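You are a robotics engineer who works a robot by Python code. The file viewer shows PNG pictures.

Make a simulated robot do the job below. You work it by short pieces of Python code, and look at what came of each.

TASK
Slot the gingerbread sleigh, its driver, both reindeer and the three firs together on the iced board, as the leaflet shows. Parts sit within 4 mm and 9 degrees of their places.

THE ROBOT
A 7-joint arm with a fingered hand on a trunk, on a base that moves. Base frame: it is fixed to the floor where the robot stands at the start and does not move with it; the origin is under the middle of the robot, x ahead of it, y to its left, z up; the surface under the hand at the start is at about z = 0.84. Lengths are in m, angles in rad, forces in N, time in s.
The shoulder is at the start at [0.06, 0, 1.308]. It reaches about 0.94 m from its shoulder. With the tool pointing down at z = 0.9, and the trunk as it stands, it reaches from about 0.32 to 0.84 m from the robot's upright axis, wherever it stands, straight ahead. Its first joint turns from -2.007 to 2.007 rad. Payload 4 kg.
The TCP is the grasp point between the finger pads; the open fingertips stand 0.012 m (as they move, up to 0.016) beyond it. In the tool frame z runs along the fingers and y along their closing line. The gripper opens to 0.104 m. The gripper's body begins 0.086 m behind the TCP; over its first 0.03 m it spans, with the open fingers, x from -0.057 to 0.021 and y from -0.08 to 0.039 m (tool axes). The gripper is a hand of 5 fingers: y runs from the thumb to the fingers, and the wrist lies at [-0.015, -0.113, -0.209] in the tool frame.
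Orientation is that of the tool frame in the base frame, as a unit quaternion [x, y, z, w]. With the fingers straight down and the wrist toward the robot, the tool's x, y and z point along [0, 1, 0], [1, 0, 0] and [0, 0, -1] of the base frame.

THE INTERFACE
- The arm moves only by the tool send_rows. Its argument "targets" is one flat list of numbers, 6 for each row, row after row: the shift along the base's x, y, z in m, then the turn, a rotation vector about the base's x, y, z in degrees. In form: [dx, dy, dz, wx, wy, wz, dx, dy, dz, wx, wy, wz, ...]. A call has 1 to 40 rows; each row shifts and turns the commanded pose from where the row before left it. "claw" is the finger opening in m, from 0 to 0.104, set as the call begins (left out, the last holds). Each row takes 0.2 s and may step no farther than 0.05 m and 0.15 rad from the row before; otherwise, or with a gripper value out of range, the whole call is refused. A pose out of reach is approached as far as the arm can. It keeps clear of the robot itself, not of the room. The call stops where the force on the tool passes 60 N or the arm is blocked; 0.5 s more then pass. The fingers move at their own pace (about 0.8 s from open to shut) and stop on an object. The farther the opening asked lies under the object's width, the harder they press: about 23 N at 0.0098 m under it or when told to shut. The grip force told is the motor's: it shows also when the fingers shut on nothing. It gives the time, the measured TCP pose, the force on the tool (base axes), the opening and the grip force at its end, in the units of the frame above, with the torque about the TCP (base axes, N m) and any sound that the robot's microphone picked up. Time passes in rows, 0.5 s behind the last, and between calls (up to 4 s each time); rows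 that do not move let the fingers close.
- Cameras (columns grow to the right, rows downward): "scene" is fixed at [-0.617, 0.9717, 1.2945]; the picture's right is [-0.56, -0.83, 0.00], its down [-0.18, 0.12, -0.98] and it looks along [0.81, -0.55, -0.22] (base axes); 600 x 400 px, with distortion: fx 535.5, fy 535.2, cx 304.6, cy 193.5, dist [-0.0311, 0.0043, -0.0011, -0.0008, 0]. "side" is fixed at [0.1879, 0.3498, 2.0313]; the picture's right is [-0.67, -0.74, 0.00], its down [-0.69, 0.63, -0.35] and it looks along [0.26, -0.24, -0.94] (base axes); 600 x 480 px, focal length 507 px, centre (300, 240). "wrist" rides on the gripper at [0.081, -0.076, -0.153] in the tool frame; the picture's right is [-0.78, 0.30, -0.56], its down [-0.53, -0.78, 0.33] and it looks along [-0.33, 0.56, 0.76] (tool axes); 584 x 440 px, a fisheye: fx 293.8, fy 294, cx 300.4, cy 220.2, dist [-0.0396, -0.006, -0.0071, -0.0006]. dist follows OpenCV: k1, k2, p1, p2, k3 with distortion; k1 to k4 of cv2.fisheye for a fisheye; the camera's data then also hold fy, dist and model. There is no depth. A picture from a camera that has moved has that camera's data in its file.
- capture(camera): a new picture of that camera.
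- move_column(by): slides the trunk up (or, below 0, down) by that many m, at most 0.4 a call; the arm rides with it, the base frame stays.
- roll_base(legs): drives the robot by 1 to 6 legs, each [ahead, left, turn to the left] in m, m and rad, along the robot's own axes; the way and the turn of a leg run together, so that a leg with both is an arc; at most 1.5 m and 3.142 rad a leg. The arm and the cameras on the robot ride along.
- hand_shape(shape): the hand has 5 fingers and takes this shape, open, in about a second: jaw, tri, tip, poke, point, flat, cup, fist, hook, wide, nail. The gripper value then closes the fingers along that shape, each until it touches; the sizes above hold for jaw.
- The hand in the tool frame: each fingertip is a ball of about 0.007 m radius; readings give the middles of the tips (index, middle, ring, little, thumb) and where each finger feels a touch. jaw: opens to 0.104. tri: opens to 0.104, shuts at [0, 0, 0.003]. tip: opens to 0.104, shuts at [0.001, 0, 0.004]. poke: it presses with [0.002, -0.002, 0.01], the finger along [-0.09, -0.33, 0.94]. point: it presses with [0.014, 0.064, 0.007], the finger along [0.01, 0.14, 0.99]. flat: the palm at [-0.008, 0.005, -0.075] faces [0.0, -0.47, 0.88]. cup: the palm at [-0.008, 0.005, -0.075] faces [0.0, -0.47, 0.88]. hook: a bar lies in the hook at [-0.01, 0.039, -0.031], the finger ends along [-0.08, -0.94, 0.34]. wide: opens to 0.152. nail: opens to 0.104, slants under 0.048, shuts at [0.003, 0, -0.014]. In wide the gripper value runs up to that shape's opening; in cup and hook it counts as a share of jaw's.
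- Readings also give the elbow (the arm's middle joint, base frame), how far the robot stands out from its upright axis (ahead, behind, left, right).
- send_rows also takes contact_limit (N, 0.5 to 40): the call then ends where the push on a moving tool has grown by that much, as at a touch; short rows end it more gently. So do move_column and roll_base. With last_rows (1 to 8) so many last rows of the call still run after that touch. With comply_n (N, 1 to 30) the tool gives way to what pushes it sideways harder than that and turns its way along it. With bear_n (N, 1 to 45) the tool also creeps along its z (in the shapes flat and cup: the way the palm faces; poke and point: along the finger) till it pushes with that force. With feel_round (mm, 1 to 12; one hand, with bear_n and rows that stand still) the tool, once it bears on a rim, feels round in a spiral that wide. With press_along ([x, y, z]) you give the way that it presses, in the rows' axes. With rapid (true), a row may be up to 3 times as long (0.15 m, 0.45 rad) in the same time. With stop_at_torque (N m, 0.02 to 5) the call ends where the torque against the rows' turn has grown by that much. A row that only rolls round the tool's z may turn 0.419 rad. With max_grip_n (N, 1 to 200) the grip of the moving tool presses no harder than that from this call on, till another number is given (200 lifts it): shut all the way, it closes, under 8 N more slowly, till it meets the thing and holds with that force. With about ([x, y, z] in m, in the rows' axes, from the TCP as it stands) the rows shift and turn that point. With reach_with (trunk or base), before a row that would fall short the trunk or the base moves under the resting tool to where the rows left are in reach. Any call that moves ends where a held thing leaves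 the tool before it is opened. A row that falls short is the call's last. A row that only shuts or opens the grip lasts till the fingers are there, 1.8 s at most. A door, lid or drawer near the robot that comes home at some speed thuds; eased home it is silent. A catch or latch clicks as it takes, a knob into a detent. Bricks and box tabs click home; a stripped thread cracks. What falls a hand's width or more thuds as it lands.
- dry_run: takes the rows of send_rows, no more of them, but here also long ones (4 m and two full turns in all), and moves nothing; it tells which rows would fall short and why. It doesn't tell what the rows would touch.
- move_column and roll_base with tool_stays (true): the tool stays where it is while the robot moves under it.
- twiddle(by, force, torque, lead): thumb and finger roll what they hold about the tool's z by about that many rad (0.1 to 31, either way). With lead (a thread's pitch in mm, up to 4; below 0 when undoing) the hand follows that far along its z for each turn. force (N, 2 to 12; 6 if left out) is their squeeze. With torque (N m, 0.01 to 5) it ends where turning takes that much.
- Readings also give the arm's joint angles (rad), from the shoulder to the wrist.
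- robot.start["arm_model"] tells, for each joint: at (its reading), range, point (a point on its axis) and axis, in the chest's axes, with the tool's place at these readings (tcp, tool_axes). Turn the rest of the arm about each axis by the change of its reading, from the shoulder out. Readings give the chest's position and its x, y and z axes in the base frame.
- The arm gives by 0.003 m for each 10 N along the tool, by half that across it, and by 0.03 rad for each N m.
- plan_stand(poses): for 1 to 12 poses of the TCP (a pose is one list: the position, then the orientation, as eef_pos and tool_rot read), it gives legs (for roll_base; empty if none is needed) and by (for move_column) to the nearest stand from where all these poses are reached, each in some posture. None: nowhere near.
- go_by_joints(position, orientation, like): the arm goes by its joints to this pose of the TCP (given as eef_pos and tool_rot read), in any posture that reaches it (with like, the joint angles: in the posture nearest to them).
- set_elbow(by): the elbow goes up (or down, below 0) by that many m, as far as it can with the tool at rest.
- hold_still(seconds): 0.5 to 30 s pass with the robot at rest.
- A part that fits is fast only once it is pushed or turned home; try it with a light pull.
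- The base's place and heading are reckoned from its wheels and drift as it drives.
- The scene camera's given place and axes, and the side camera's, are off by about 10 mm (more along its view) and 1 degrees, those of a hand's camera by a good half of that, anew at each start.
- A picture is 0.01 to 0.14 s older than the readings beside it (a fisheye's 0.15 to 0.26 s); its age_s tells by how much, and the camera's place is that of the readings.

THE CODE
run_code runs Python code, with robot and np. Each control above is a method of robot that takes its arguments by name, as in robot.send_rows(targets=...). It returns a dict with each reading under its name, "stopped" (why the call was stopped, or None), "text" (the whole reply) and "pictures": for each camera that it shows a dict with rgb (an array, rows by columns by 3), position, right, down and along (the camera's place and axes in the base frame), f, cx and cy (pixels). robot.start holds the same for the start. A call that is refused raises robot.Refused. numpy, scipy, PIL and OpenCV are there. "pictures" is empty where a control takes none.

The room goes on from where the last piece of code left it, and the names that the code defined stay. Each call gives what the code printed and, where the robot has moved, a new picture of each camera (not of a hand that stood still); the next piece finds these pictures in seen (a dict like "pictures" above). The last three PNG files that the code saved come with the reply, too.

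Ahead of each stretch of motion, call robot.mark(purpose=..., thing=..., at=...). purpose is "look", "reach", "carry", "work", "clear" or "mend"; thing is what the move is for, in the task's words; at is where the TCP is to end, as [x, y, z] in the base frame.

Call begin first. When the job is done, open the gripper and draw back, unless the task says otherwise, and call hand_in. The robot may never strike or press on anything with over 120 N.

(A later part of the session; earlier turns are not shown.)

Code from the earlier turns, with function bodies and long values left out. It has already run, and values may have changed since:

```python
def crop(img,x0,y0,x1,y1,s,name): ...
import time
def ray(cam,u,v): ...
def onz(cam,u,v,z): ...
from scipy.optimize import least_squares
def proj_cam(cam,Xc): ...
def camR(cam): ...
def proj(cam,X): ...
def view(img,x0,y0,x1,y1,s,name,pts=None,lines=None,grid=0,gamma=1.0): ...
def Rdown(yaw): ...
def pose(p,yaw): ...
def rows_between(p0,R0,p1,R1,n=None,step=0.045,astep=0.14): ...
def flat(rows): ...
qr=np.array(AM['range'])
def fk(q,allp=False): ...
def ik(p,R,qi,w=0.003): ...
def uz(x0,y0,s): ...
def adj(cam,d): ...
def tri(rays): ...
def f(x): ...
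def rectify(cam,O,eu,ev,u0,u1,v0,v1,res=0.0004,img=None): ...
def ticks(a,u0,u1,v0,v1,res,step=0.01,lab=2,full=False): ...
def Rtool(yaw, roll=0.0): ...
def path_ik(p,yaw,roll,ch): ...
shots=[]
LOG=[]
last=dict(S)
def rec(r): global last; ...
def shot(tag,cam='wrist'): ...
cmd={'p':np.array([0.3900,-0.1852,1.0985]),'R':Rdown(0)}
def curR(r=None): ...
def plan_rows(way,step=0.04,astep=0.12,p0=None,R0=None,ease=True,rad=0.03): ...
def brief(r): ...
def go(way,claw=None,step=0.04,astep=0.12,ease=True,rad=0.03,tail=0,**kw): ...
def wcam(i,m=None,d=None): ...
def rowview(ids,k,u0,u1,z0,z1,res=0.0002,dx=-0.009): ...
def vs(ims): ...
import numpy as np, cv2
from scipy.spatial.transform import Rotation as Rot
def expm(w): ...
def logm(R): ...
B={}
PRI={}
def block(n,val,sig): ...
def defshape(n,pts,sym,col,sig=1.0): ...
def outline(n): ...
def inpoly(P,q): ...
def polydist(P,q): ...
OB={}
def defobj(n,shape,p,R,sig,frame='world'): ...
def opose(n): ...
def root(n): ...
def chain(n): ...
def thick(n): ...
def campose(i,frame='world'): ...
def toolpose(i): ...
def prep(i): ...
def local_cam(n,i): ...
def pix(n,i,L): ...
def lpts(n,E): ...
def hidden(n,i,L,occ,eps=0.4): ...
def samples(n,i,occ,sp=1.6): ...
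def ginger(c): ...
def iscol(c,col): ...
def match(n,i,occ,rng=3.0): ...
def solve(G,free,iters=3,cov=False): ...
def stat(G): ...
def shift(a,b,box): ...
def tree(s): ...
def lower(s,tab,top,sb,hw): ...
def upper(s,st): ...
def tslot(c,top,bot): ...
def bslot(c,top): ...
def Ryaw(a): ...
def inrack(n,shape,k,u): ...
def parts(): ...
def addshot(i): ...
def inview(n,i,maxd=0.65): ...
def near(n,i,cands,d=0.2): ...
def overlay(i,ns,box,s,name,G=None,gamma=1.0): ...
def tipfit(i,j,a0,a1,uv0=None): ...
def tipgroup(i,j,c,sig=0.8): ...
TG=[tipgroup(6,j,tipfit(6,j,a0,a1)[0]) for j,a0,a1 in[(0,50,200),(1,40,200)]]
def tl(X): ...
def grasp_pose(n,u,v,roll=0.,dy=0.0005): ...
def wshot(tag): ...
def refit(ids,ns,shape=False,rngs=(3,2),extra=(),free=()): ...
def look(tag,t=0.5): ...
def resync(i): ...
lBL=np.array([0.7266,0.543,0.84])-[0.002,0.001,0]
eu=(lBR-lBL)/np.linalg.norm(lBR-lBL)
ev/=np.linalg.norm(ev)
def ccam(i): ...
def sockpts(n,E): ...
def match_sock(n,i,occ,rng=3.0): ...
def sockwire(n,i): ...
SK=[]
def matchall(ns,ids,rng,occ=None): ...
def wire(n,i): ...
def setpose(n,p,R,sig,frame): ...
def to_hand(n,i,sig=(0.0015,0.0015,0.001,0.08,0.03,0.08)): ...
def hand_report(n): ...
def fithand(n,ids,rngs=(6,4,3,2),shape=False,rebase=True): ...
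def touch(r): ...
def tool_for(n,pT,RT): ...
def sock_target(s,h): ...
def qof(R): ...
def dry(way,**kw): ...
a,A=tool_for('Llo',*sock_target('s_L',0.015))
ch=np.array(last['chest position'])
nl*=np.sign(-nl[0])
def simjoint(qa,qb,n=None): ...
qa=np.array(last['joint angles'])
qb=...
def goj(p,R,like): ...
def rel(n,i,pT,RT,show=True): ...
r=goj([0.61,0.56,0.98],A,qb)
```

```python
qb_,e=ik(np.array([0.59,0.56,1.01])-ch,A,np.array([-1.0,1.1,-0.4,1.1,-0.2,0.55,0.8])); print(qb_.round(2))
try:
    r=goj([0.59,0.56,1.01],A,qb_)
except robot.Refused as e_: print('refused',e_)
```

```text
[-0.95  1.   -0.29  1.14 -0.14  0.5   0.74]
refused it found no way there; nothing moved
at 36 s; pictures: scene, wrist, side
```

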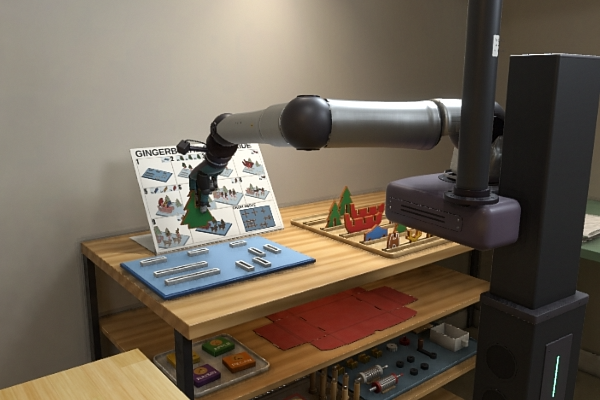

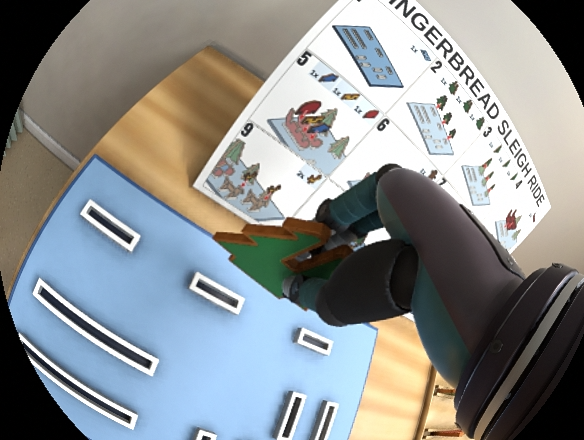

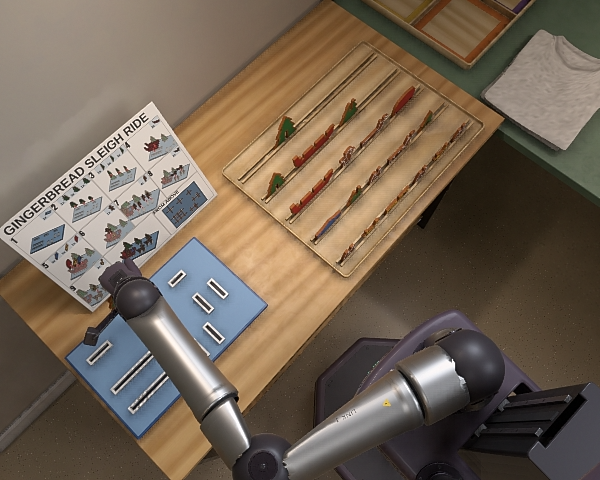

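```python
import itertools
res=[]
t0=time.time()
def Rv(yaw,pitch=0,roll=0): return Rtool(yaw,roll)@Rot.from_euler('x',pitch,degrees=True).as_matrix()
cands=[]
for y1,pi1,v in itertools.product((25,40,55),(0,-15,15),([0.60,0.45,1.0],[0.54,0.42,1.0],[0.48,0.40,1.0])):
    cands.append((y1,pi1,v,[(v,Rv(y1,0)),([v[0],0.50,1.0],Rv((y1+13)/2,pi1)),(a+[-0.02,-0.01,0.04],A),(a,A)]))
for y1,pi1,v,way in cands:
    rows,_,_=plan_rows(way)
    t=robot.dry_run(targets=flat(rows))['text'].split('\n')[0]
    print(y1,pi1,v,len(rows),t[:90])
print(time.time()-t0)
```

```text
25 0 [0.6, 0.45, 1.0] 9 would fall short: row 7, 8, 9 (row 7: joint 7 at its end (1 is at the shoulder); short by 
25 0 [0.54, 0.42, 1.0] 10 would fall short: row 8, 9, 10 (row 8: joint 7 at its end (1 is at the shoulder); short by
25 0 [0.48, 0.4, 1.0] 13 would fall short: row 11, 12, 13 (row 11: joint 7 at its end (1 is at the shoulder); short
25 -15 [0.6, 0.45, 1.0] 11 would fall short: row 9, 10, 11 (row 9: joint 7 at its end (1 is at the shoulder); short b
25 -15 [0.54, 0.42, 1.0] 11 would fall short: row 9, 10, 11 (row 9: joint 7 at its end (1 is at the shoulder); short b
25 -15 [0.48, 0.4, 1.0] 13 would fall short: row 11, 12, 13 (row 11: joint 7 at its end (1 is at the shoulder); short
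25 15 [0.6, 0.45, 1.0] 10 would fall short: row 8, 9, 10 (row 8: joint 7 at its end (1 is at the shoulder); short by
25 15 [0.54, 0.42, 1.0] 10 would fall short: row 8, 9, 10 (row 8: joint 7 at its end (1 is at the shoulder); short by
25 15 [0.48, 0.4, 1.0] 13 would fall short: row 10, 11, 12, 13 (row 10: joint 7 at its end (1 is at the shoulder); s
40 0 [0.6, 0.45, 1.0] 12 would fall short: row 10, 11, 12 (row 10: joint 7 at its end (1 is at the shoulder); short
40 0 [0.54, 0.42, 1.0] 12 would fall short: row 10, 11, 12 (row 10: joint 7 at its end (1 is at the shoulder); short
40 0 [0.48, 0.4, 1.0] 14 would fall short: row 12, 13, 14 (row 12: joint 7 at its end (1 is at the shoulder); short
40 -15 [0.6, 0.45, 1.0] 14 would fall short: row 12, 13, 14 (row 12: joint 7 at its end (1 is at the shoulder); short
40 -15 [0.54, 0.42, 1.0] 14 would fall short: row 12, 13, 14 (row 12: joint 7 at its end (1 is at the shoulder); short
40 -15 [0.48, 0.4, 1.0] 14 would fall short: row 12, 13, 14 (row 12: joint 7 at its end (1 is at the shoulder); short
40 15 [0.6, 0.45, 1.0] 13 would fall short: row 11, 12, 13 (row 11: joint 7 at its end (1 is at the shoulder); short
40 15 [0.54, 0.42, 1.0] 13 would fall short: row 11, 12, 13 (row 11: joint 7 at its end (1 is at the shoulder); short
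40 15 [0.48, 0.4, 1.0] 14 would fall short: row 12, 13, 14 (row 12: joint 7 at its end (1 is at the shoulder); short
55 0 [0.6, 0.45, 1.0] 16 would fall short: row 14, 15, 16 (row 14: joint 7 at its end (1 is at the shoulder); short
55 0 [0.54, 0.42, 1.0] 16 would fall short: row 14, 15, 16 (row 14: joint 7 at its end (1 is at the shoulder); short
55 0 [0.48, 0.4, 1.0] 17 would fall short: row 15, 16, 17 (row 15: joint 7 at its end (1 is at the shoulder); short
55 -15 [0.6, 0.45, 1.0] 18 would fall short: row 16, 17, 18 (row 16: joint 7 at its end (1 is at the shoulder); short
55 -15 [0.54, 0.42, 1.0] 18 would fall short: row 16, 17, 18 (row 16: joint 7 at its end (1 is at the shoulder); short
55 -15 [0.48, 0.4, 1.0] 18 would fall short: row 16, 17, 18 (row 16: joint 7 at its end (1 is at the shoulder); short
55 15 [0.6, 0.45, 1.0] 17 would fall short: row 15, 16, 17 (row 15: joint 7 at its end (1 is at the shoulder); short
55 15 [0.54, 0.42, 1.0] 17 would fall short: row 15, 16, 17 (row 15: joint 7 at its end (1 is at the shoulder); short
55 15 [0.48, 0.4, 1.0] 17 would fall short: row 15, 16, 17 (row 15: joint 7 at its end (1 is at the shoulder); short
8.9690101146698
at 36 s; pictures: scene, wrist, side
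```

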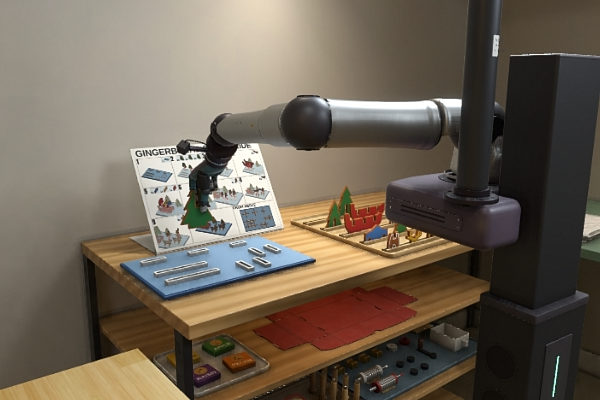

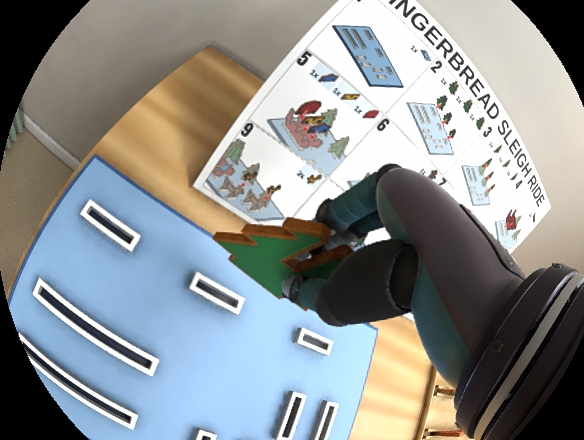

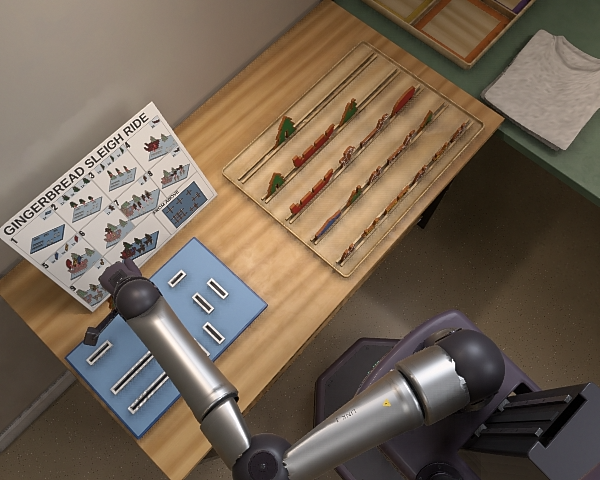

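```python
def track(q,p,R,ez_=None,n=12):
    """min-change IK from q to pose (p,R), optionally to an elbow height"""
    p0,R0,pts=fk(q,True); w=logm(R@R0.T); e0=pts[3][2]
    for s in np.linspace(0,1,n+1)[1:]:
        pp=p0+(p-ch-p0)*s; RR=expm(w*s)@R0; qp=q.copy()
        def f(x):
            a_,b_,pts=fk(x,True); return np.r_[a_-pp,0.3*logm(b_@RR.T),0.002*(x-qp),0 if ez_ is None else 0.1*(pts[3][2]-(e0+(ez_-ch[2]-e0)*s))]
        r=least_squares(f,np.clip(q,qr[:,0]+1e-4,qr[:,1]-1e-4),bounds=(qr[:,0],qr[:,1])); q=r.x
    return q,np.linalg.norm(r.fun[:6])
print(last['elbow'])
for v,yw in (([0.60,0.46,1.0],13.5),([0.54,0.47,0.97],13.5),([0.50,0.47,0.97],13.5),([0.56,0.47,0.97],30),([0.60,0.50,0.97],40),([0.50,0.45,0.97],30)):
    q1,e=track(qa.copy(),np.array(v),Rtool(yw),n=4); print(v,yw,q1.round(2),round(e,4))
    q=q1
    for ez_ in(1.3,1.36,1.40,1.43):
        q,e=track(q,np.array(v),Rtool(yw),ez_,n=3); print('     elbow',(fk(q,True)[2][3]+ch).round(3),q.round(2),round(e,4))
```

```text
[0.1814, 0.4269, 1.2239]
[0.6, 0.46, 1.0] 13.5 [-1.38  1.45 -1.43  1.44 -1.48 -0.84  2.76] 0.0
     elbow [0.155 0.424 1.3  ] [-1.35  1.31 -1.26  1.44 -1.64 -0.69  2.76] 0.0
     elbow [0.178 0.395 1.359] [-1.26  1.13 -1.    1.44 -1.93 -0.5   2.83] 0.0
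     elbow [0.2   0.367 1.394] [-1.15  1.02 -0.79  1.44 -2.25 -0.37  3.  ] 0.0001
     elbow [0.201 0.365 1.395] [-1.15  1.02 -0.78  1.45 -2.26 -0.37  3.  ] 0.0007
[0.54, 0.47, 0.97] 13.5 [-1.55  1.49 -1.4   1.6  -1.42 -0.78  2.75] 0.0
     elbow [0.105 0.431 1.3  ] [-1.5   1.31 -1.21  1.6  -1.58 -0.6   2.73] 0.0
     elbow [0.134 0.406 1.359] [-1.4   1.13 -0.98  1.6  -1.82 -0.4   2.79] 0.0
     elbow [0.165 0.377 1.398] [-1.28  1.01 -0.76  1.6  -2.19 -0.25  3.  ] 0.0
     elbow [0.166 0.376 1.399] [-1.27  1.   -0.75  1.6  -2.19 -0.25  3.  ] 0.0007
[0.5, 0.47, 0.97] 13.5 [-1.66  1.48 -1.4   1.71 -1.41 -0.77  2.76] 0.0
     elbow [0.065 0.432 1.3  ] [-1.62  1.31 -1.24  1.71 -1.54 -0.6   2.73] 0.0
     elbow [0.094 0.41  1.36 ] [-1.53  1.13 -1.04  1.71 -1.73 -0.4   2.76] 0.0
     elbow [0.124 0.386 1.399] [-1.42  1.   -0.85  1.71 -2.01 -0.25  2.9 ] 0.0
     elbow [0.135 0.376 1.41 ] [-1.38  0.97 -0.78  1.71 -2.15 -0.21  3.  ] 0.0005
[0.56, 0.47, 0.97] 30 [-1.43  1.46 -1.36  1.56 -1.21 -0.88  2.29] 0.0
     elbow [0.142 0.427 1.3  ] [-1.39  1.31 -1.2   1.56 -1.31 -0.74  2.23] 0.0
     elbow [0.169 0.398 1.36 ] [-1.28  1.13 -0.96  1.56 -1.47 -0.54  2.17] 0.0
     elbow [0.2   0.363 1.399] [-1.15  1.   -0.72  1.57 -1.64 -0.36  2.16] 0.0
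     elbow [0.235 0.322 1.427] [-0.97  0.91 -0.44  1.57 -1.96 -0.19  2.31] 0.0
[0.6, 0.5, 0.97] 40 [-1.28  1.46 -1.34  1.34 -1.21 -0.93  2.19] 0.0
     elbow [0.194 0.412 1.3  ] [-1.23  1.31 -1.13  1.34 -1.37 -0.78  2.13] 0.0
     elbow [0.225 0.376 1.359] [-1.09  1.13 -0.81  1.34 -1.62 -0.56  2.1 ] 0.0
     elbow [0.264 0.326 1.397] [-0.9   1.01 -0.45  1.34 -1.99 -0.36  2.21] 0.0
     elbow [0.298 0.281 1.411] [-0.71  0.96 -0.13  1.34 -2.56 -0.23  2.59] 0.0002
[0.5, 0.45, 0.97] 30 [-1.59  1.45 -1.38  1.79 -1.13 -0.91  2.21] 0.0
     elbow [0.085 0.432 1.3  ] [-1.56  1.31 -1.26  1.79 -1.2  -0.78  2.13] 0.0
     elbow [0.111 0.409 1.36 ] [-1.47  1.13 -1.07  1.79 -1.27 -0.59  2.03] 0.0
     elbow [0.137 0.383 1.4  ] [-1.37  1.   -0.9   1.79 -1.33 -0.44  1.95] 0.0
     elbow [0.166 0.353 1.429] [-1.25  0.9  -0.71  1.79 -1.36 -0.3   1.85] 0.0
at 36 s; pictures: none, as the robot has not moved
```

```python
robot.mark(purpose='mend',thing='big fir, lower half: wrist joint at its end',at=[0.60,0.56,0.98])
r=go([([0.58,0.47,1.0],Rtool(24))]); print(r['joint angles'])
qa=np.array(r['joint angles'])
qb_,e=ik(np.array([0.60,0.56,0.99])-ch,A,np.array([-1.0,1.1,-0.4,1.1,-0.2,0.55,0.8])); print(qb_.round(2)); simjoint(qa,qb_,'Llo')
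```

```text
t 37.1 pos [0.5788, 0.4691, 0.9993] err [-1.2 -0.9 -0.7] rot err [-0.22 -0.13 -0.01] F [-0.2, -0.9, 0.4] T [-0.01, 0.0, 0.01] gap 0.0005 grip 23.4 | stopped: None
     ['touch: [[0.0108, 0.0032, 0.0036], [-0.0102, 0.0026, 0.0026], -, -, [-0.0018, -0.0041, 0.0022]]', "joints allow a turn about the tool's z of: [0.175, -2.269]"]
[-1.408, 1.407, -1.395, 1.511, -1.358, -0.857, 2.473]
[-0.93  1.05 -0.28  1.1  -0.14  0.49  0.73]
0.0 [0.579 0.469 1.002] [-0. -0. 19.] low 0.952 leaflet 0.184
0.12 [0.606 0.496 0.994] [ 3. -7. 23.] low 0.945 leaflet 0.148
0.25 [0.631 0.515 0.991] [  5. -13.  23.] low 0.943 leaflet 0.12
0.38 [0.652 0.526 0.991] [  6. -18.  21.] low 0.945 leaflet 0.099
0.5 [0.665 0.53  0.991] [  5. -20.  17.] low 0.945 leaflet 0.086
0.62 [0.668 0.53  0.988] [  4. -19.  12.] low 0.942 leaflet 0.083
0.75 [0.659 0.533 0.984] [  2. -14.   8.] low 0.937 leaflet 0.093
0.88 [0.636 0.542 0.983] [ 1. -7.  7.] low 0.934 leaflet 0.116
1.0 [0.6  0.56 0.99] [2. 3. 8.] low 0.941 leaflet 0.157
at 37 s; pictures: scene, wrist, side
```

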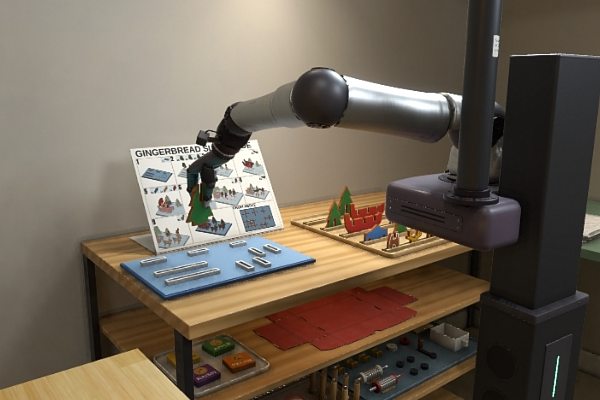

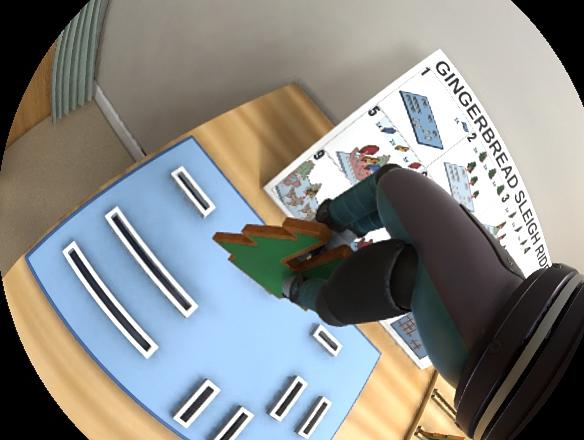

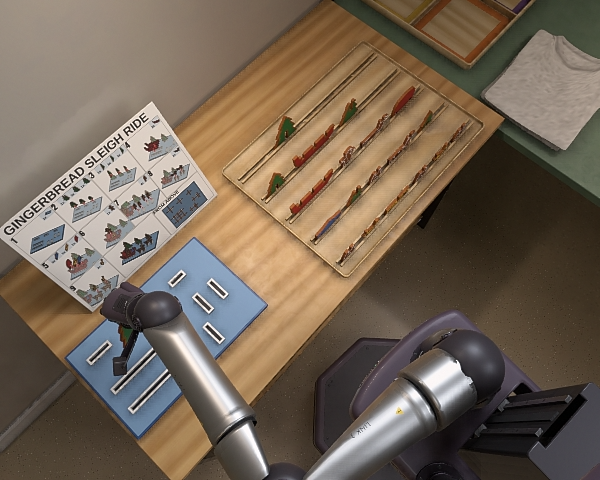

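```python
iY=look('board_yaw24')
try:
    r=goj([0.60,0.56,0.99],A,qb_)
except robot.Refused as e_: print('refused',e_)
```

```text
refused it found no way there; nothing moved
at 38 s; pictures: scene, wrist, side
```

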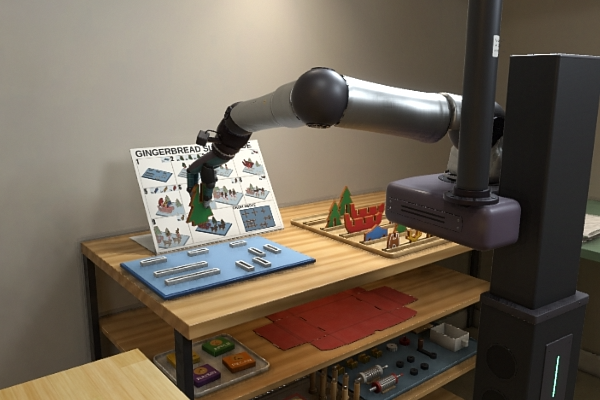

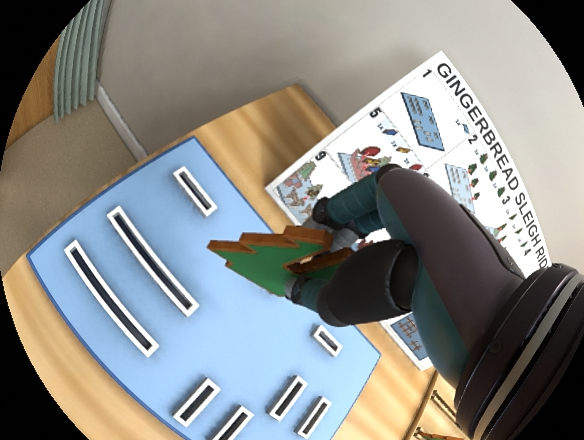

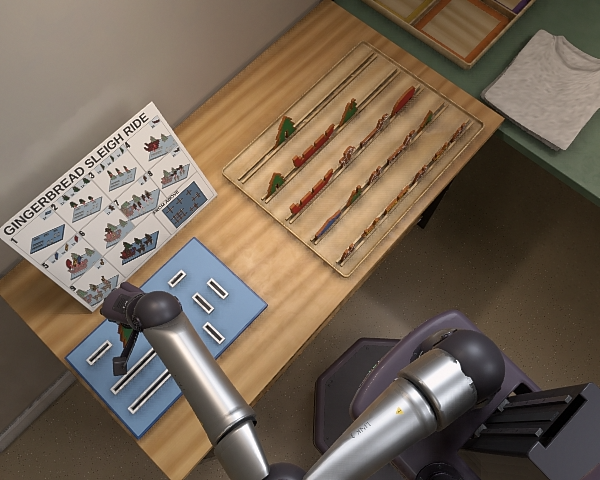

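```python
def fithand(n,ids,rngs=(6,4,3,2),shape=False,search=True,quiet=False):
    p,R=opose(n); sig=PRI['po:'+n][1]; best=None
    tp=np.array(shots[ids[0]]['read']['fingertips']); c=(tp[4]+(tp[0]+tp[1])/2)/2
    R0=np.array([[-1,0,0],[0,1,0],[0,0,-1.]])
    starts=[np.zeros(3)]+([np.radians(w) for w in([0,0,7],[0,0,-7],[0,0,14],[0,0,-14],[4,0,0],[-4,0,0])] if search else [])
    for w in starts:
        Q=R0@expm(w)@R0.T; setpose(n,c+Q@(p-c),Q@R,sig,'tool')
        for rng in rngs:
            G=matchall([n],ids,rng,occ=[n])
            if G: solve(G,['po:'+n],3)
        sc=sum((np.abs(q['res']()*q['sig'])<0.5).sum() for q in G) if G else 0; tot=sum(q['tot'] for q in G) if G else 1
        if best is None or sc>best[0]: best=(sc,opose(n))
        if sc>0.62*tot: break
    setpose(n,*best[1],sig,'tool')
    for rng in(2,2):
        G=matchall([n],ids,rng,occ=[n]); s=solve(G,['po:'+n]+(['sh:'+OB[n]['shape']] if shape else []),3,cov=True)
    if not quiet: hand_report(n); print('   ',stat(G))
    return G
print(last['fingertips'],touch(last)); G=fithand('Llo',[iY])
overlay(iY,['Llo'],(195,185,425,345),5,'a.png',G,gamma=0.7)
for L_ in LOG[-22:]: print(L_['clock'],(np.array(L_['fingertips'])[[0,1,4]].ravel()*1000).round(1),touch(L_))
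```

```text
[[0.0102, 0.0074, 0.0022], [-0.0104, 0.0068, 0.0026], [-0.0253, -0.0042, -0.0652], [-0.0381, -0.0059, -0.0714], [-0.0019, -0.0094, 0.0027]] ['touch: [[0.0101, 0.0026, 0.0028], [-0.0106, 0.0033, 0.0028], -, -, [-0.0019, -0.0043, 0.0032]]']
Llo in tool p [10.09  0.64 49.21] rot about u,w,v (deg) [ 2.1  -0.51  0.19]
    Llo@30:319/430 0.19
22.5 [ 9.5  8.8  4.4 -7.9  6.3  2.7  2.  -8.8  2.5] ['touch: [[0.0109, 0.0038, 0.0034], [-0.0067, 0.0005, 0.0024], -, -, [0.001, -0.004, 0.0032]]']
23.0 [ 9.5  8.8  4.4 -7.9  6.3  2.7  0.8 -9.1  2.8] ['touch: [[0.0097, 0.0046, 0.0031], [-0.0067, 0.0021, 0.0029], -, -, [0.001, -0.0038, 0.0033]]']
24.5 [ 9.5  8.8  4.4 -7.9  6.3  2.7  0.8 -9.1  2.8] ['touch: [[0.01, 0.0043, 0.0034], [-0.0069, 0.0024, 0.003], -, -, [0.0013, -0.0036, 0.0033]]']
26.0 [ 9.   7.9  2.5 -8.3  6.1  4.7  0.3 -9.1  2.7] ['touch: [[0.0094, 0.0042, 0.0034], [-0.0075, 0.0017, 0.0039], -, -, [0.001, -0.0036, 0.0024]]']
26.6 [ 9.3  9.1  4.3 -8.5  6.3  4.2  0.3 -9.1  2.7] ['touch: [[0.01, 0.0042, 0.0041], [-0.0092, 0.0021, 0.0035], -, -, [0.0001, -0.0039, 0.0034]]']
27.2 [  9.1   8.1   4.2 -10.9   7.    3.4   0.3  -9.1   2.7] ['touch: [[0.0099, 0.0045, 0.0045], [-0.01, 0.0021, 0.0033], -, -, [-0.0011, -0.0045, 0.0029]]']
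27.8 [  9.1   8.1   4.2 -10.9   7.    3.4   0.3  -9.1   2.7] ['touch: [[0.0102, 0.0038, 0.0043], [-0.0102, 0.0022, 0.0039], -, -, [-0.0003, -0.0036, 0.0029]]']
28.4 [ 9.1  8.1  4.2 -9.4  5.6  4.   0.3 -9.1  2.7] ['touch: [[0.0105, 0.0033, 0.0049], [-0.0086, 0.0021, 0.004], -, -, [-0.0008, -0.0037, 0.0032]]']
29.0 [ 8.9  7.4  4.  -7.4  6.8  3.6  0.3 -9.1  2.7] ['touch: [[0.0088, 0.003, 0.0044], [-0.0071, 0.0031, 0.0043], -, -, [0.0009, -0.0043, 0.0028]]']
29.6 [  9.2   6.5   2.   -7.4   6.8   3.6   0.1 -10.6   4.4] ['touch: [[0.0091, 0.0017, 0.0025], [-0.0071, 0.0022, 0.005], -, -, [-0.0003, -0.0049, 0.0044]]']
30.2 [  9.2   6.5   2.   -6.7   7.    2.    0.1 -10.6   4.4] ['touch: [[0.0094, 0.0026, 0.0022], [-0.0069, 0.0018, 0.0042], -, -, [-0.0008, -0.0053, 0.0023]]']
30.8 [ 9.6  7.9  3.  -5.5  5.7  3.   0.7 -9.5  4.3] ['touch: [[0.0091, 0.0025, 0.0045], [-0.0058, 0.0022, 0.0044], -, -, [0.0003, -0.0047, 0.0032]]']
31.5 [ 7.8  9.5  3.4 -9.5  4.7  3.2  0.3 -9.2  4.2] ['touch: [[0.0096, 0.0036, 0.0043], [-0.0095, 0.0012, 0.0026], -, -, [0.0001, -0.0046, 0.0031]]']
32.1 [ 7.3  8.9  3.9 -9.5  4.7  3.2  0.3 -9.2  4.2] ['touch: [[0.0075, 0.0036, 0.0043], [-0.0079, 0.0015, 0.0035], -, -, [0.0002, -0.004, 0.003]]']
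32.7 [ 7.3  8.9  3.9 -9.5  4.7  3.2  0.3 -9.2  4.2] ['touch: [[0.0079, 0.0043, 0.0037], [-0.0083, 0.0007, 0.0038], -, -, [0.0, -0.0038, 0.0028]]']
33.3 [ 6.4  7.9  3.9 -9.5  4.7  3.2  0.3 -9.2  4.2] ['touch: [[0.0085, 0.0038, 0.0043], [-0.008, 0.002, 0.0028], -, -, [0.0, -0.0032, 0.0031]]']
33.9 [ 6.4  7.9  3.9 -8.6  5.9  3.3  1.3 -9.3  3.1] ['touch: [[0.0086, 0.0034, 0.0045], [-0.0083, 0.0023, 0.0033], -, -, [-0.0005, -0.0036, 0.0037]]']
34.5 [ 6.4  7.9  3.9 -8.6  5.9  3.3  1.3 -9.3  3.1] ['touch: [[0.0086, 0.0048, 0.0046], [-0.0077, 0.0027, 0.0033], -, -, [-0.0006, -0.0041, 0.0032]]']
35.1 [ 6.4  7.9  3.9 -8.6  5.9  3.3  0.4 -8.6  2.8] ['touch: [[0.0081, 0.0034, 0.0039], [-0.0076, 0.0017, 0.0023], -, -, [-0.0006, -0.0039, 0.0033]]']
35.7 [ 6.4  7.9  3.9 -8.6  5.9  3.3  0.4 -8.6  2.8] ['touch: [[0.008, 0.0038, 0.0037], [-0.0086, 0.0019, 0.0035], -, -, [-0.0013, -0.004, 0.0029]]']
37.1 [ 10.2   7.4   2.2 -10.4   6.8   2.6  -1.9  -9.4   2.7] ['touch: [[0.0108, 0.0032, 0.0036], [-0.0102, 0.0026, 0.0026], -, -, [-0.0018, -0.0041, 0.0022]]']
37.6 [ 10.2   7.4   2.2 -10.4   6.8   2.6  -1.9  -9.4   2.7] ['touch: [[0.0101, 0.0026, 0.0028], [-0.0106, 0.0033, 0.0028], -, -, [-0.0019, -0.0043, 0.0032]]']
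at 38 s; pictures: a.png
```

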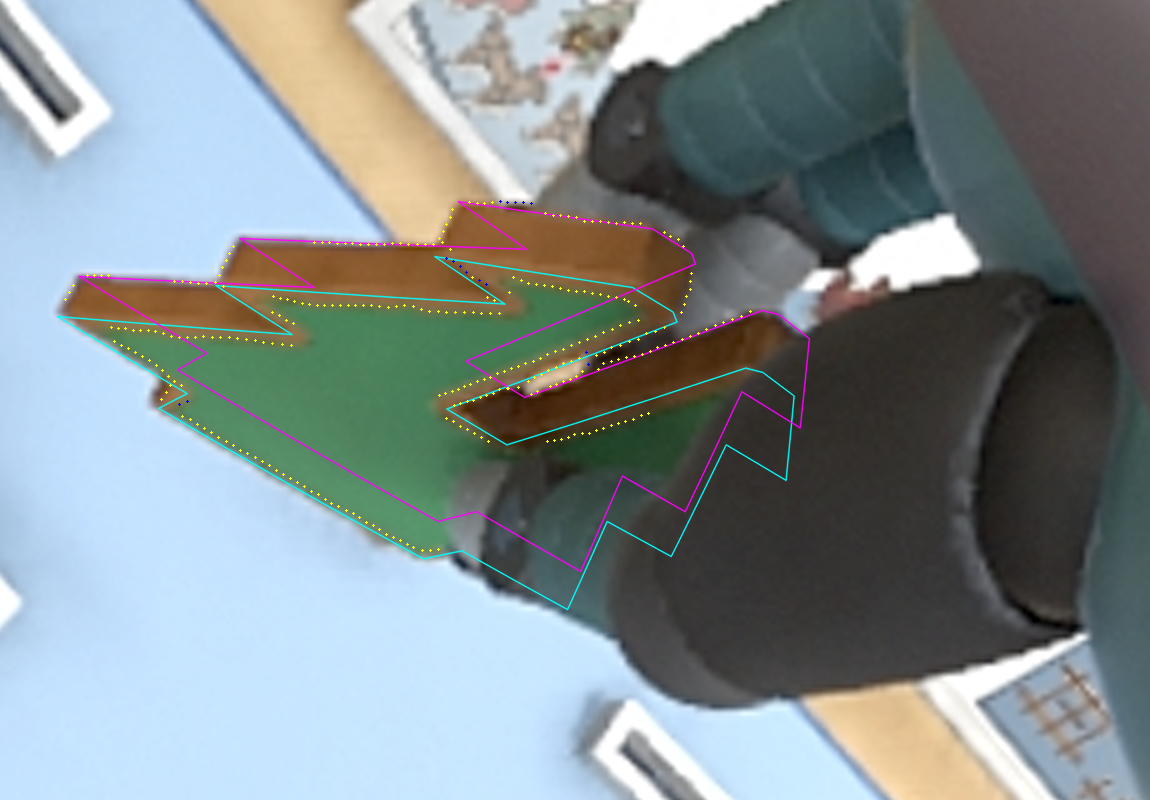

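```python
def series(n,N,dt=0.6):
    for k in range(N):
        i=look('rest',dt); fithand(n,[i],rngs=(5,3),quiet=True); p,R=opose(n)
        print(last['clock'],(np.array(last['fingertips'])[[0,1,4]].ravel()*1000).round(1),last['grip_force'],last['finger_gap'],'|',(p*1000).round(1),np.degrees(logm(np.diag([-1,1,-1.])@R)).round(1))
    return i
r=rec(robot.send_rows(targets=[0]*6,max_grip_n=6)); brief(r)
i=series('Llo',9)
```

```text
t 38.5 pos [0.5787, 0.4691, 0.9993] err [-1.3 -0.9 -0.7] rot err [-0.22 -0.13 -0.01] F [0.1, -0.4, -0.4] T [-0.01, 0.03, 0.01] gap 0.0 grip 7.0 | stopped: None
     ['mean force: [0.13, 0.05, -0.33]', 'touch: [[0.0093, 0.0026, 0.0042], [-0.0088, 0.0012, 0.0036], -, -, [-0.0011, -0.0051, 0.0042]]', "joints allow a turn about the tool's z of: [0.175, -2.269]"]
39.1 [ 9.3  9.6  3.8 -7.9  6.9  3.9  0.7 -9.2  3.2] 5.9 0.0006 | [11.  -0.4 50. ] [ 0.6 -0.4 -2.5]
39.7 [ 9.3  9.6  3.8 -7.9  6.9  3.9  0.7 -9.2  3.2] 5.7 0.0001 | [11.6  0.  50.1] [ 0.4  0.1 -3.9]
40.3 [ 9.3  9.6  3.8 -7.9  6.9  3.9  0.7 -9.2  3.2] 5.9 0.0001 | [11.6  0.  50. ] [ 0.4  0.1 -3.8]
40.9 [ 9.3  9.6  3.8 -7.9  5.4  3.9  0.7 -9.2  3.2] 5.9 0.0001 | [11.6  0.  50. ] [ 0.5  0.1 -3.9]
41.5 [ 9.3  9.6  3.8 -7.9  5.4  3.9  0.7 -9.2  3.2] 5.9 0.0001 | [11.5  0.6 50. ] [ 1.  -0.3 -5.9]
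42.1 [ 9.3  9.6  3.8 -7.9  5.4  3.9  0.7 -9.2  3.2] 6.3 0.0001 | [11.5  0.6 50. ] [ 1.  -0.4 -5.9]
42.7 [ 9.3  9.6  3.8 -7.9  5.4  3.9  0.7 -9.2  3.2] 6.2 0.0001 | [11.5  0.6 49.9] [ 1.  -0.3 -5.9]
43.3 [ 9.3  9.6  3.8 -7.9  5.4  3.9  0.7 -9.2  3.2] 5.9 0.0001 | [11.5  0.7 50. ] [ 1.  -0.3 -5.9]
43.9 [ 9.3  9.6  3.8 -7.9  5.4  3.9  0.7 -9.2  3.2] 6.6 0.0001 | [11.5  0.7 50. ] [ 1.  -0.3 -5.9]
at 44 s; pictures: scene, wrist, side
```

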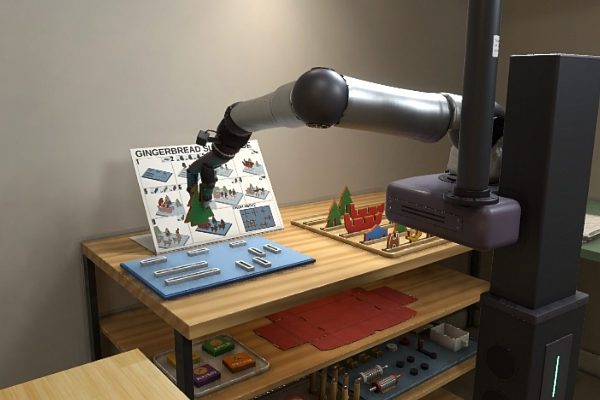

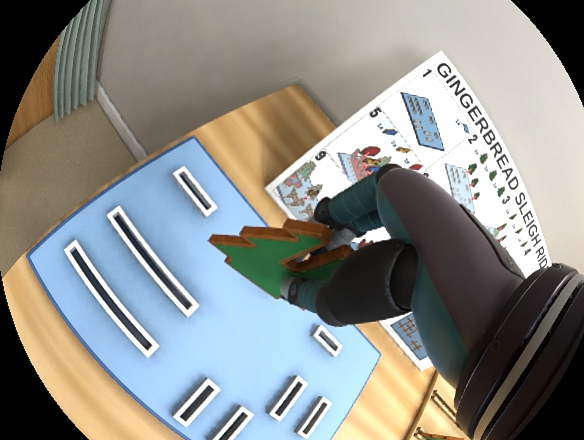

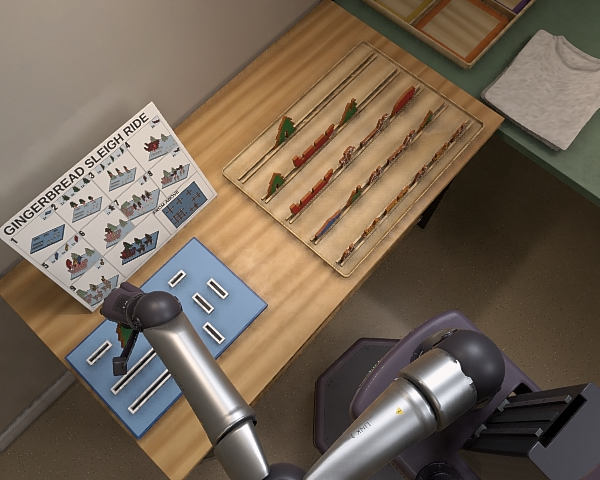

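```python
v=np.array([0.50,0.46,0.98]); q1,e=track(np.array(last['joint angles']),v,Rtool(32),n=4); print(q1.round(2))
q=q1
for ez_ in(1.36,1.42,1.45,1.465): q,e=track(q,v,Rtool(32),ez_,n=3); print('     elbow',(fk(q,True)[2][3]+ch).round(3),q.round(2),round(e,4))
a,A=tool_for('Llo',*sock_target('s_L',0.015))
q2,e=track(q,np.array([0.53,0.53,0.97]),Rtool(11),n=6); q3,e=track(q2,a,A,n=6); print(q2.round(2),q3.round(2),e)
r=go([(v,Rtool(32))]); print(r['joint angles'],r['elbow'])
r=rec(robot.set_elbow(by=float(1.465-r['elbow'][2]))); brief(r); print(r['joint angles'],r['elbow'])
dry([([0.53,0.53,0.97],Rtool(11)),(a+[-0.01,0,0.015],A),(a,A)]); dry([(a+[-0.01,0,0.015],A),(a,A)])
```

```text
[-1.58  1.39 -1.36  1.77 -1.18 -0.88  2.18]
     elbow [0.107 0.409 1.36 ] [-1.49  1.13 -1.1   1.77 -1.31 -0.62  2.05] 0.0
     elbow [0.149 0.366 1.419] [-1.32  0.93 -0.81  1.77 -1.42 -0.38  1.95] 0.0
     elbow [0.185 0.328 1.449] [-1.15  0.82 -0.56  1.77 -1.5  -0.21  1.88] 0.0
     elbow [0.214 0.295 1.463] [-0.98  0.76 -0.34  1.77 -1.57 -0.08  1.85] 0.0
[-1.57  1.49 -1.38  1.47 -1.57 -0.75  3.  ] [-1.28  1.55 -1.29  1.1  -1.57 -0.68  3.  ] 0.03546094729881264
t 45.2 pos [0.4973, 0.461, 0.9804] err [-2.7  1.   0.4] rot err [0.07 0.36 0.1 ] F [0.0, -0.3, 0.0] T [0.03, 0.01, -0.01] gap 0.0001 grip 6.2 | stopped: None
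     ['touch: [[0.0097, 0.0036, 0.0037], [-0.0079, 0.0021, 0.0045], -, -, [-0.0007, -0.005, 0.0045]]', "joints allow a turn about the tool's z of: [0.349, -6.109]"]
[-1.585, 1.372, -1.344, 1.775, -1.183, -0.871, 2.175] [0.0752, 0.4361, 1.2794]
t 47.2 pos [0.4976, 0.4613, 0.9806] err [-2.4  1.3  0.6] rot err [-0.09  0.31  0.1 ] F [-0.7, -0.4, 0.0] T [0.0, -0.02, 0.04] gap 0.0001 grip 5.7 | stopped: None
     ['touch: [[0.0101, 0.0031, 0.004], [-0.0083, -0.0001, 0.0041], -, -, [-0.0001, -0.0054, 0.0038]]']
[-1.063, 0.777, -0.438, 1.773, -1.58, -0.138, 1.908] [0.1974, 0.3046, 1.4582]
dry: would fall short: row 4, 5, 6 (row 4: joint 7 at its end (1 is at the shoulder); short by 0.014 m and 0.035 rad; another posture of the arm reaches the last pose; with reach_with the robot looks for a place from which the rows are in reach)
dry: would fall short: row 5, 6 (row 5: joint 7 at its end (1 is at the shoulder); short by 0.035 m and 0.087 rad; another posture of the arm reaches the last pose; with reach_with the robot looks for a place from which the rows are in reach)
at 47 s; pictures: scene, wrist, side
```

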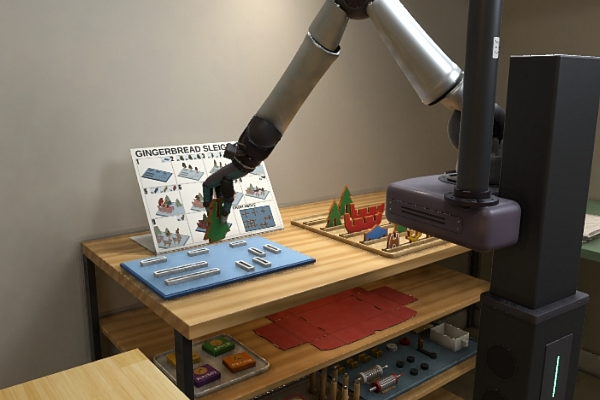

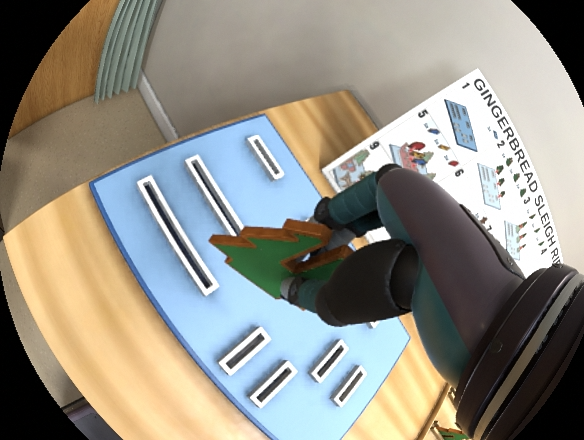

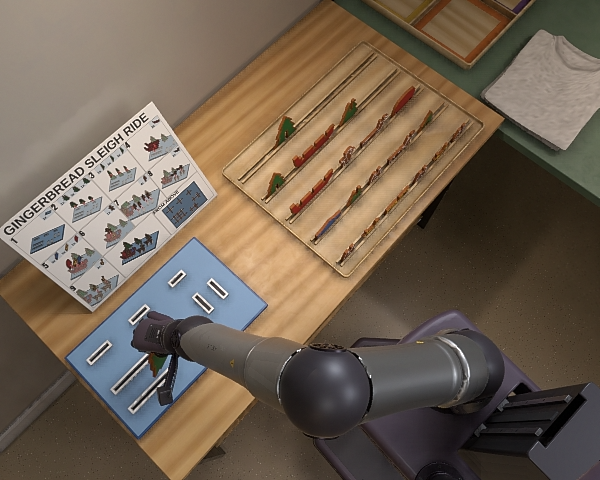

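```python
def jointway(qa,qb,pa,Ra,pb,Rb,n=8):
    """tool poses along the joint-space line, ends tied to the given poses"""
    p0,R0=fk(qa); p1,R1=fk(qb); way=[]
    for s in np.linspace(0,1,n+1)[1:]:
        p,R=fk(qa+(qb-qa)*s)
        way.append((p+(1-s)*(pa-p0)+s*(pb-p1),expm((1-s)*logm(Ra@R0.T)+s*logm(Rb@R1.T))@R))
    return way
qa=np.array(last['joint angles']); ch=np.array(last['chest position'])
for qi in ([-0.8,1.1,-0.05,1.0,-0.5,0.5,0.95],[-0.7,1.1,0.2,1.0,-0.9,0.55,1.2]):
    qb,e=ik(a+[0,0,0.025]-ch,A,np.array(qi)); print(qb.round(2),e)
    way=jointway(qa,qb,cmd['p'],cmd['R'],a+[0,0,0.025],A,6)
    for p,R in way: print('  ',p.round(3),np.degrees(logm(R@Rtool(5).T)).round(0))
    dry(way+[(a,A),(a-[0,0,0.028],A)],rad=0.01)
for pit in(0,-5,5,-10,10):
    w_=[([0.51,0.49,0.975],Rv(12,pit)),([0.56,0.54,0.965],Rv(11,pit/2)),(a+[-0.01,0,0.015],A),(a,A)]; print(pit); dry(w_)
```

```text
[-0.83  1.18 -0.09  0.94 -0.51  0.56  0.99] 9.057661355718965e-06
   [0.544 0.492 0.986] [-0. -6. 24.]
   [0.578 0.516 0.988] [-1. -9. 21.]
   [0.604 0.533 0.986] [ -1. -10.  16.]
   [0.619 0.547 0.978] [-1. -9. 12.]
   [0.626 0.559 0.966] [-1. -5.  9.]
   [0.624 0.572 0.953] [0. 1. 6.]
dry: every row is in reach
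[-0.7   1.18  0.2   0.94 -0.88  0.64  1.16] 1.4398794284891416e-05
   [0.535 0.497 0.979] [-0. -5. 26.]
   [0.563 0.526 0.976] [-1. -8. 23.]
   [0.586 0.548 0.972] [-1. -9. 20.]
   [0.603 0.562 0.967] [-1. -8. 15.]
   [0.616 0.569 0.96 ] [-1. -4. 11.]
   [0.624 0.572 0.953] [0. 1. 6.]
dry: every row is in reach
0
dry: would fall short: row 5, 6, 7 (row 5: joint 7 at its end (1 is at the shoulder); short by 0.018 m and 0.0 rad; another posture of the arm reaches the last pose; with reach_with the robot looks for a place from which the rows are in reach)
-5
dry: would fall short: row 5, 6, 7 (row 5: joint 7 at its end (1 is at the shoulder); short by 0.01 m and 0.0 rad; another posture of the arm reaches the last pose; with reach_with the robot looks for a place from which the rows are in reach)
5
dry: would fall short: row 5, 6, 7 (row 5: joint 7 at its end (1 is at the shoulder); short by 0.024 m and 0.017 rad; another posture of the arm reaches the last pose; with reach_with the robot looks for a place from which the rows are in reach)
-10
dry: every row is in reach
10
dry: would fall short: row 5, 6, 7, 8 (row 5: joint 7 at its end (1 is at the shoulder); short by 0.004 m and 0.0 rad; another posture of the arm reaches the last pose; with reach_with the robot looks for a place from which the rows are in reach)
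at 47 s; pictures: scene, wrist, side
```

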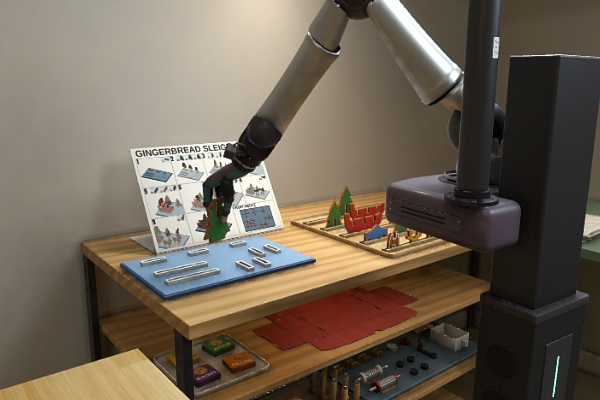

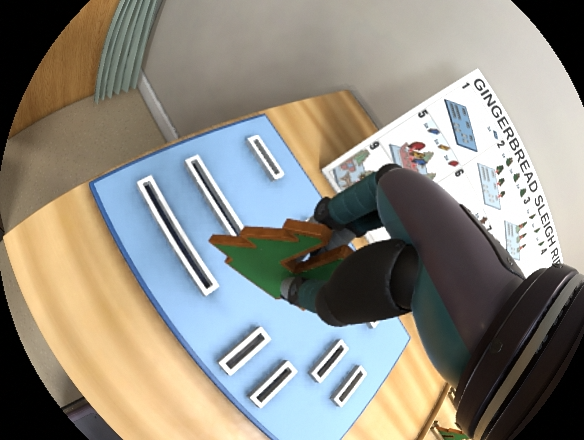

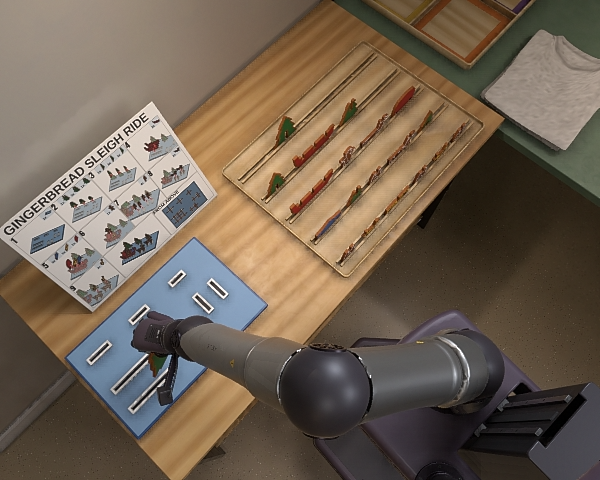

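```python
iY2=look('board_yaw32'); fithand('Llo',[iY2])
BS=[11,12,iY,iY2]
def calib(BS,extraG=(),extrafree=(),rngs=(4,2)):
    for rng in rngs:
        GB=matchall(SK,BS,rng,occ=SK+[n for n in parts() if root(n)!='world' or chain(n)[-1]=='po:board'])
        s=solve(GB+TG+list(extraG),['mount','po:board','sock']+['shot%d'%i for i in BS]+['po:'+n for n in SK]+[k for k in B if k.startswith('len:')]+list(extrafree),3,cov=True)
    print('mount',(B['mount']*1000).round(2),(s['mount']*1000).round(2),'board',opose('board')[0].round(4),np.degrees(B['po:board'][3:]).round(2),B['sock'].round(2),[q['res']().round(1) for q in TG])
    for i in BS: print('  ',i,((B['shot%d'%i]-PRI['shot%d'%i][0])*1000).round(1))
calib(BS)
a,A=tool_for('Llo',*sock_target('s_L',0.015))
qb,e=ik(a+[0,0,0.025]-ch,A,np.array([-0.8,1.1,-0.05,1.0,-0.5,0.5,0.95]))
way=jointway(qa,qb,cmd['p'],cmd['R'],a+[0,0,0.025],A,6)+[(a,A)]
robot.mark(purpose='carry',thing='big fir, lower half',at=list(a-[0,0,0.027]))
def measure(n,tgt,tag,show=True,box=(170,190,400,370),extra=()):
    i=look(tag); G=fithand(n,[i])
    for rng in(4,2): GB=matchall(SK+list(extra),[i],rng); solve(GB,['shot%d'%i],3)
    print('   ',stat(GB),((B['shot%d'%i]-PRI['shot%d'%i][0])*1000).round(1)); resync(i); cmd['Rm']=toolpose(i)[1]
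    d,w=rel(n,i,*tgt)
    if show: overlay(i,[n]+[q['n'] for q in GB],box,5,'a.png',G+GB,gamma=0.8)
    return i,d,w
if dry(way,rad=0.01):
    r=go(way,step=0.03,rad=0.01); print(r['joint angles'])
    i,d,w=measure('Llo',sock_target('s_L',0),'Llo_hover')
```

```text
Llo in tool p [11.16  0.73 50.35] rot about u,w,v (deg) [ 0.96 -0.46 -6.08]
    Llo@40:331/439 0.18
mount [-0.58  1.72  2.24  4.29 -1.78 -3.17] [0.47 0.56 2.27 2.2  1.61 2.53] board [0.6326 0.4631 0.8621] [-0.01 -0.02  0.44] [4.41 4.17 0.35] [array([-0.2, -0.5]), array([0.1, 0.2])]
   11 [-0.4 -0.3 -0.3 -0.7  0.5 -0.6]
   12 [ 0.1  0.3  0.4  0.8  0.3 -0.2]
   30 [ 0.   0.2  0.5 -0.2 -0.7 -0.2]
   40 [ 0.2 -0.3 -0.7  0.3  0.1  1.1]
dry: every row is in reach
t 50.1 pos [0.6232, 0.5719, 0.9256] err [-1.3  0.5 -1.7] rot err [0.42 0.02 0.32] F [0.2, -0.7, -0.5] T [0.01, -0.01, -0.02] gap 0.0001 grip 6.2 | stopped: None
     ['touch: [[0.0096, 0.0039, 0.0037], [-0.0077, 0.0017, 0.0039], -, -, [0.0004, -0.0044, 0.0041]]', "joints allow a turn about the tool's z of: [0.698, -1.571]"]
[-0.702, 1.22, 0.187, 0.942, -0.918, 0.593, 1.208]
Llo in tool p [10.53  1.39 51.86] rot about u,w,v (deg) [ 0.62 -0.57 -6.66]
    Llo@41:346/440 0.21
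    s_L@41:97/106 0.09 s_M@41:111/111 0.10 s_S@41:55/55 0.09 s_far@41:404/404 0.07 s_near@41:113/113 0.11 s_d2a@41:20/20 0.13 s_d2b@41:5/5 0.12 [0.1 1.  0.2 0.6 0.1 0.1]
REL Llo offset u,w,v mm [-0.62 -0.61 11.54] rot deg [-0.38  0.24 -0.33]
at 51 s; pictures: scene, wrist, side, a.png
```

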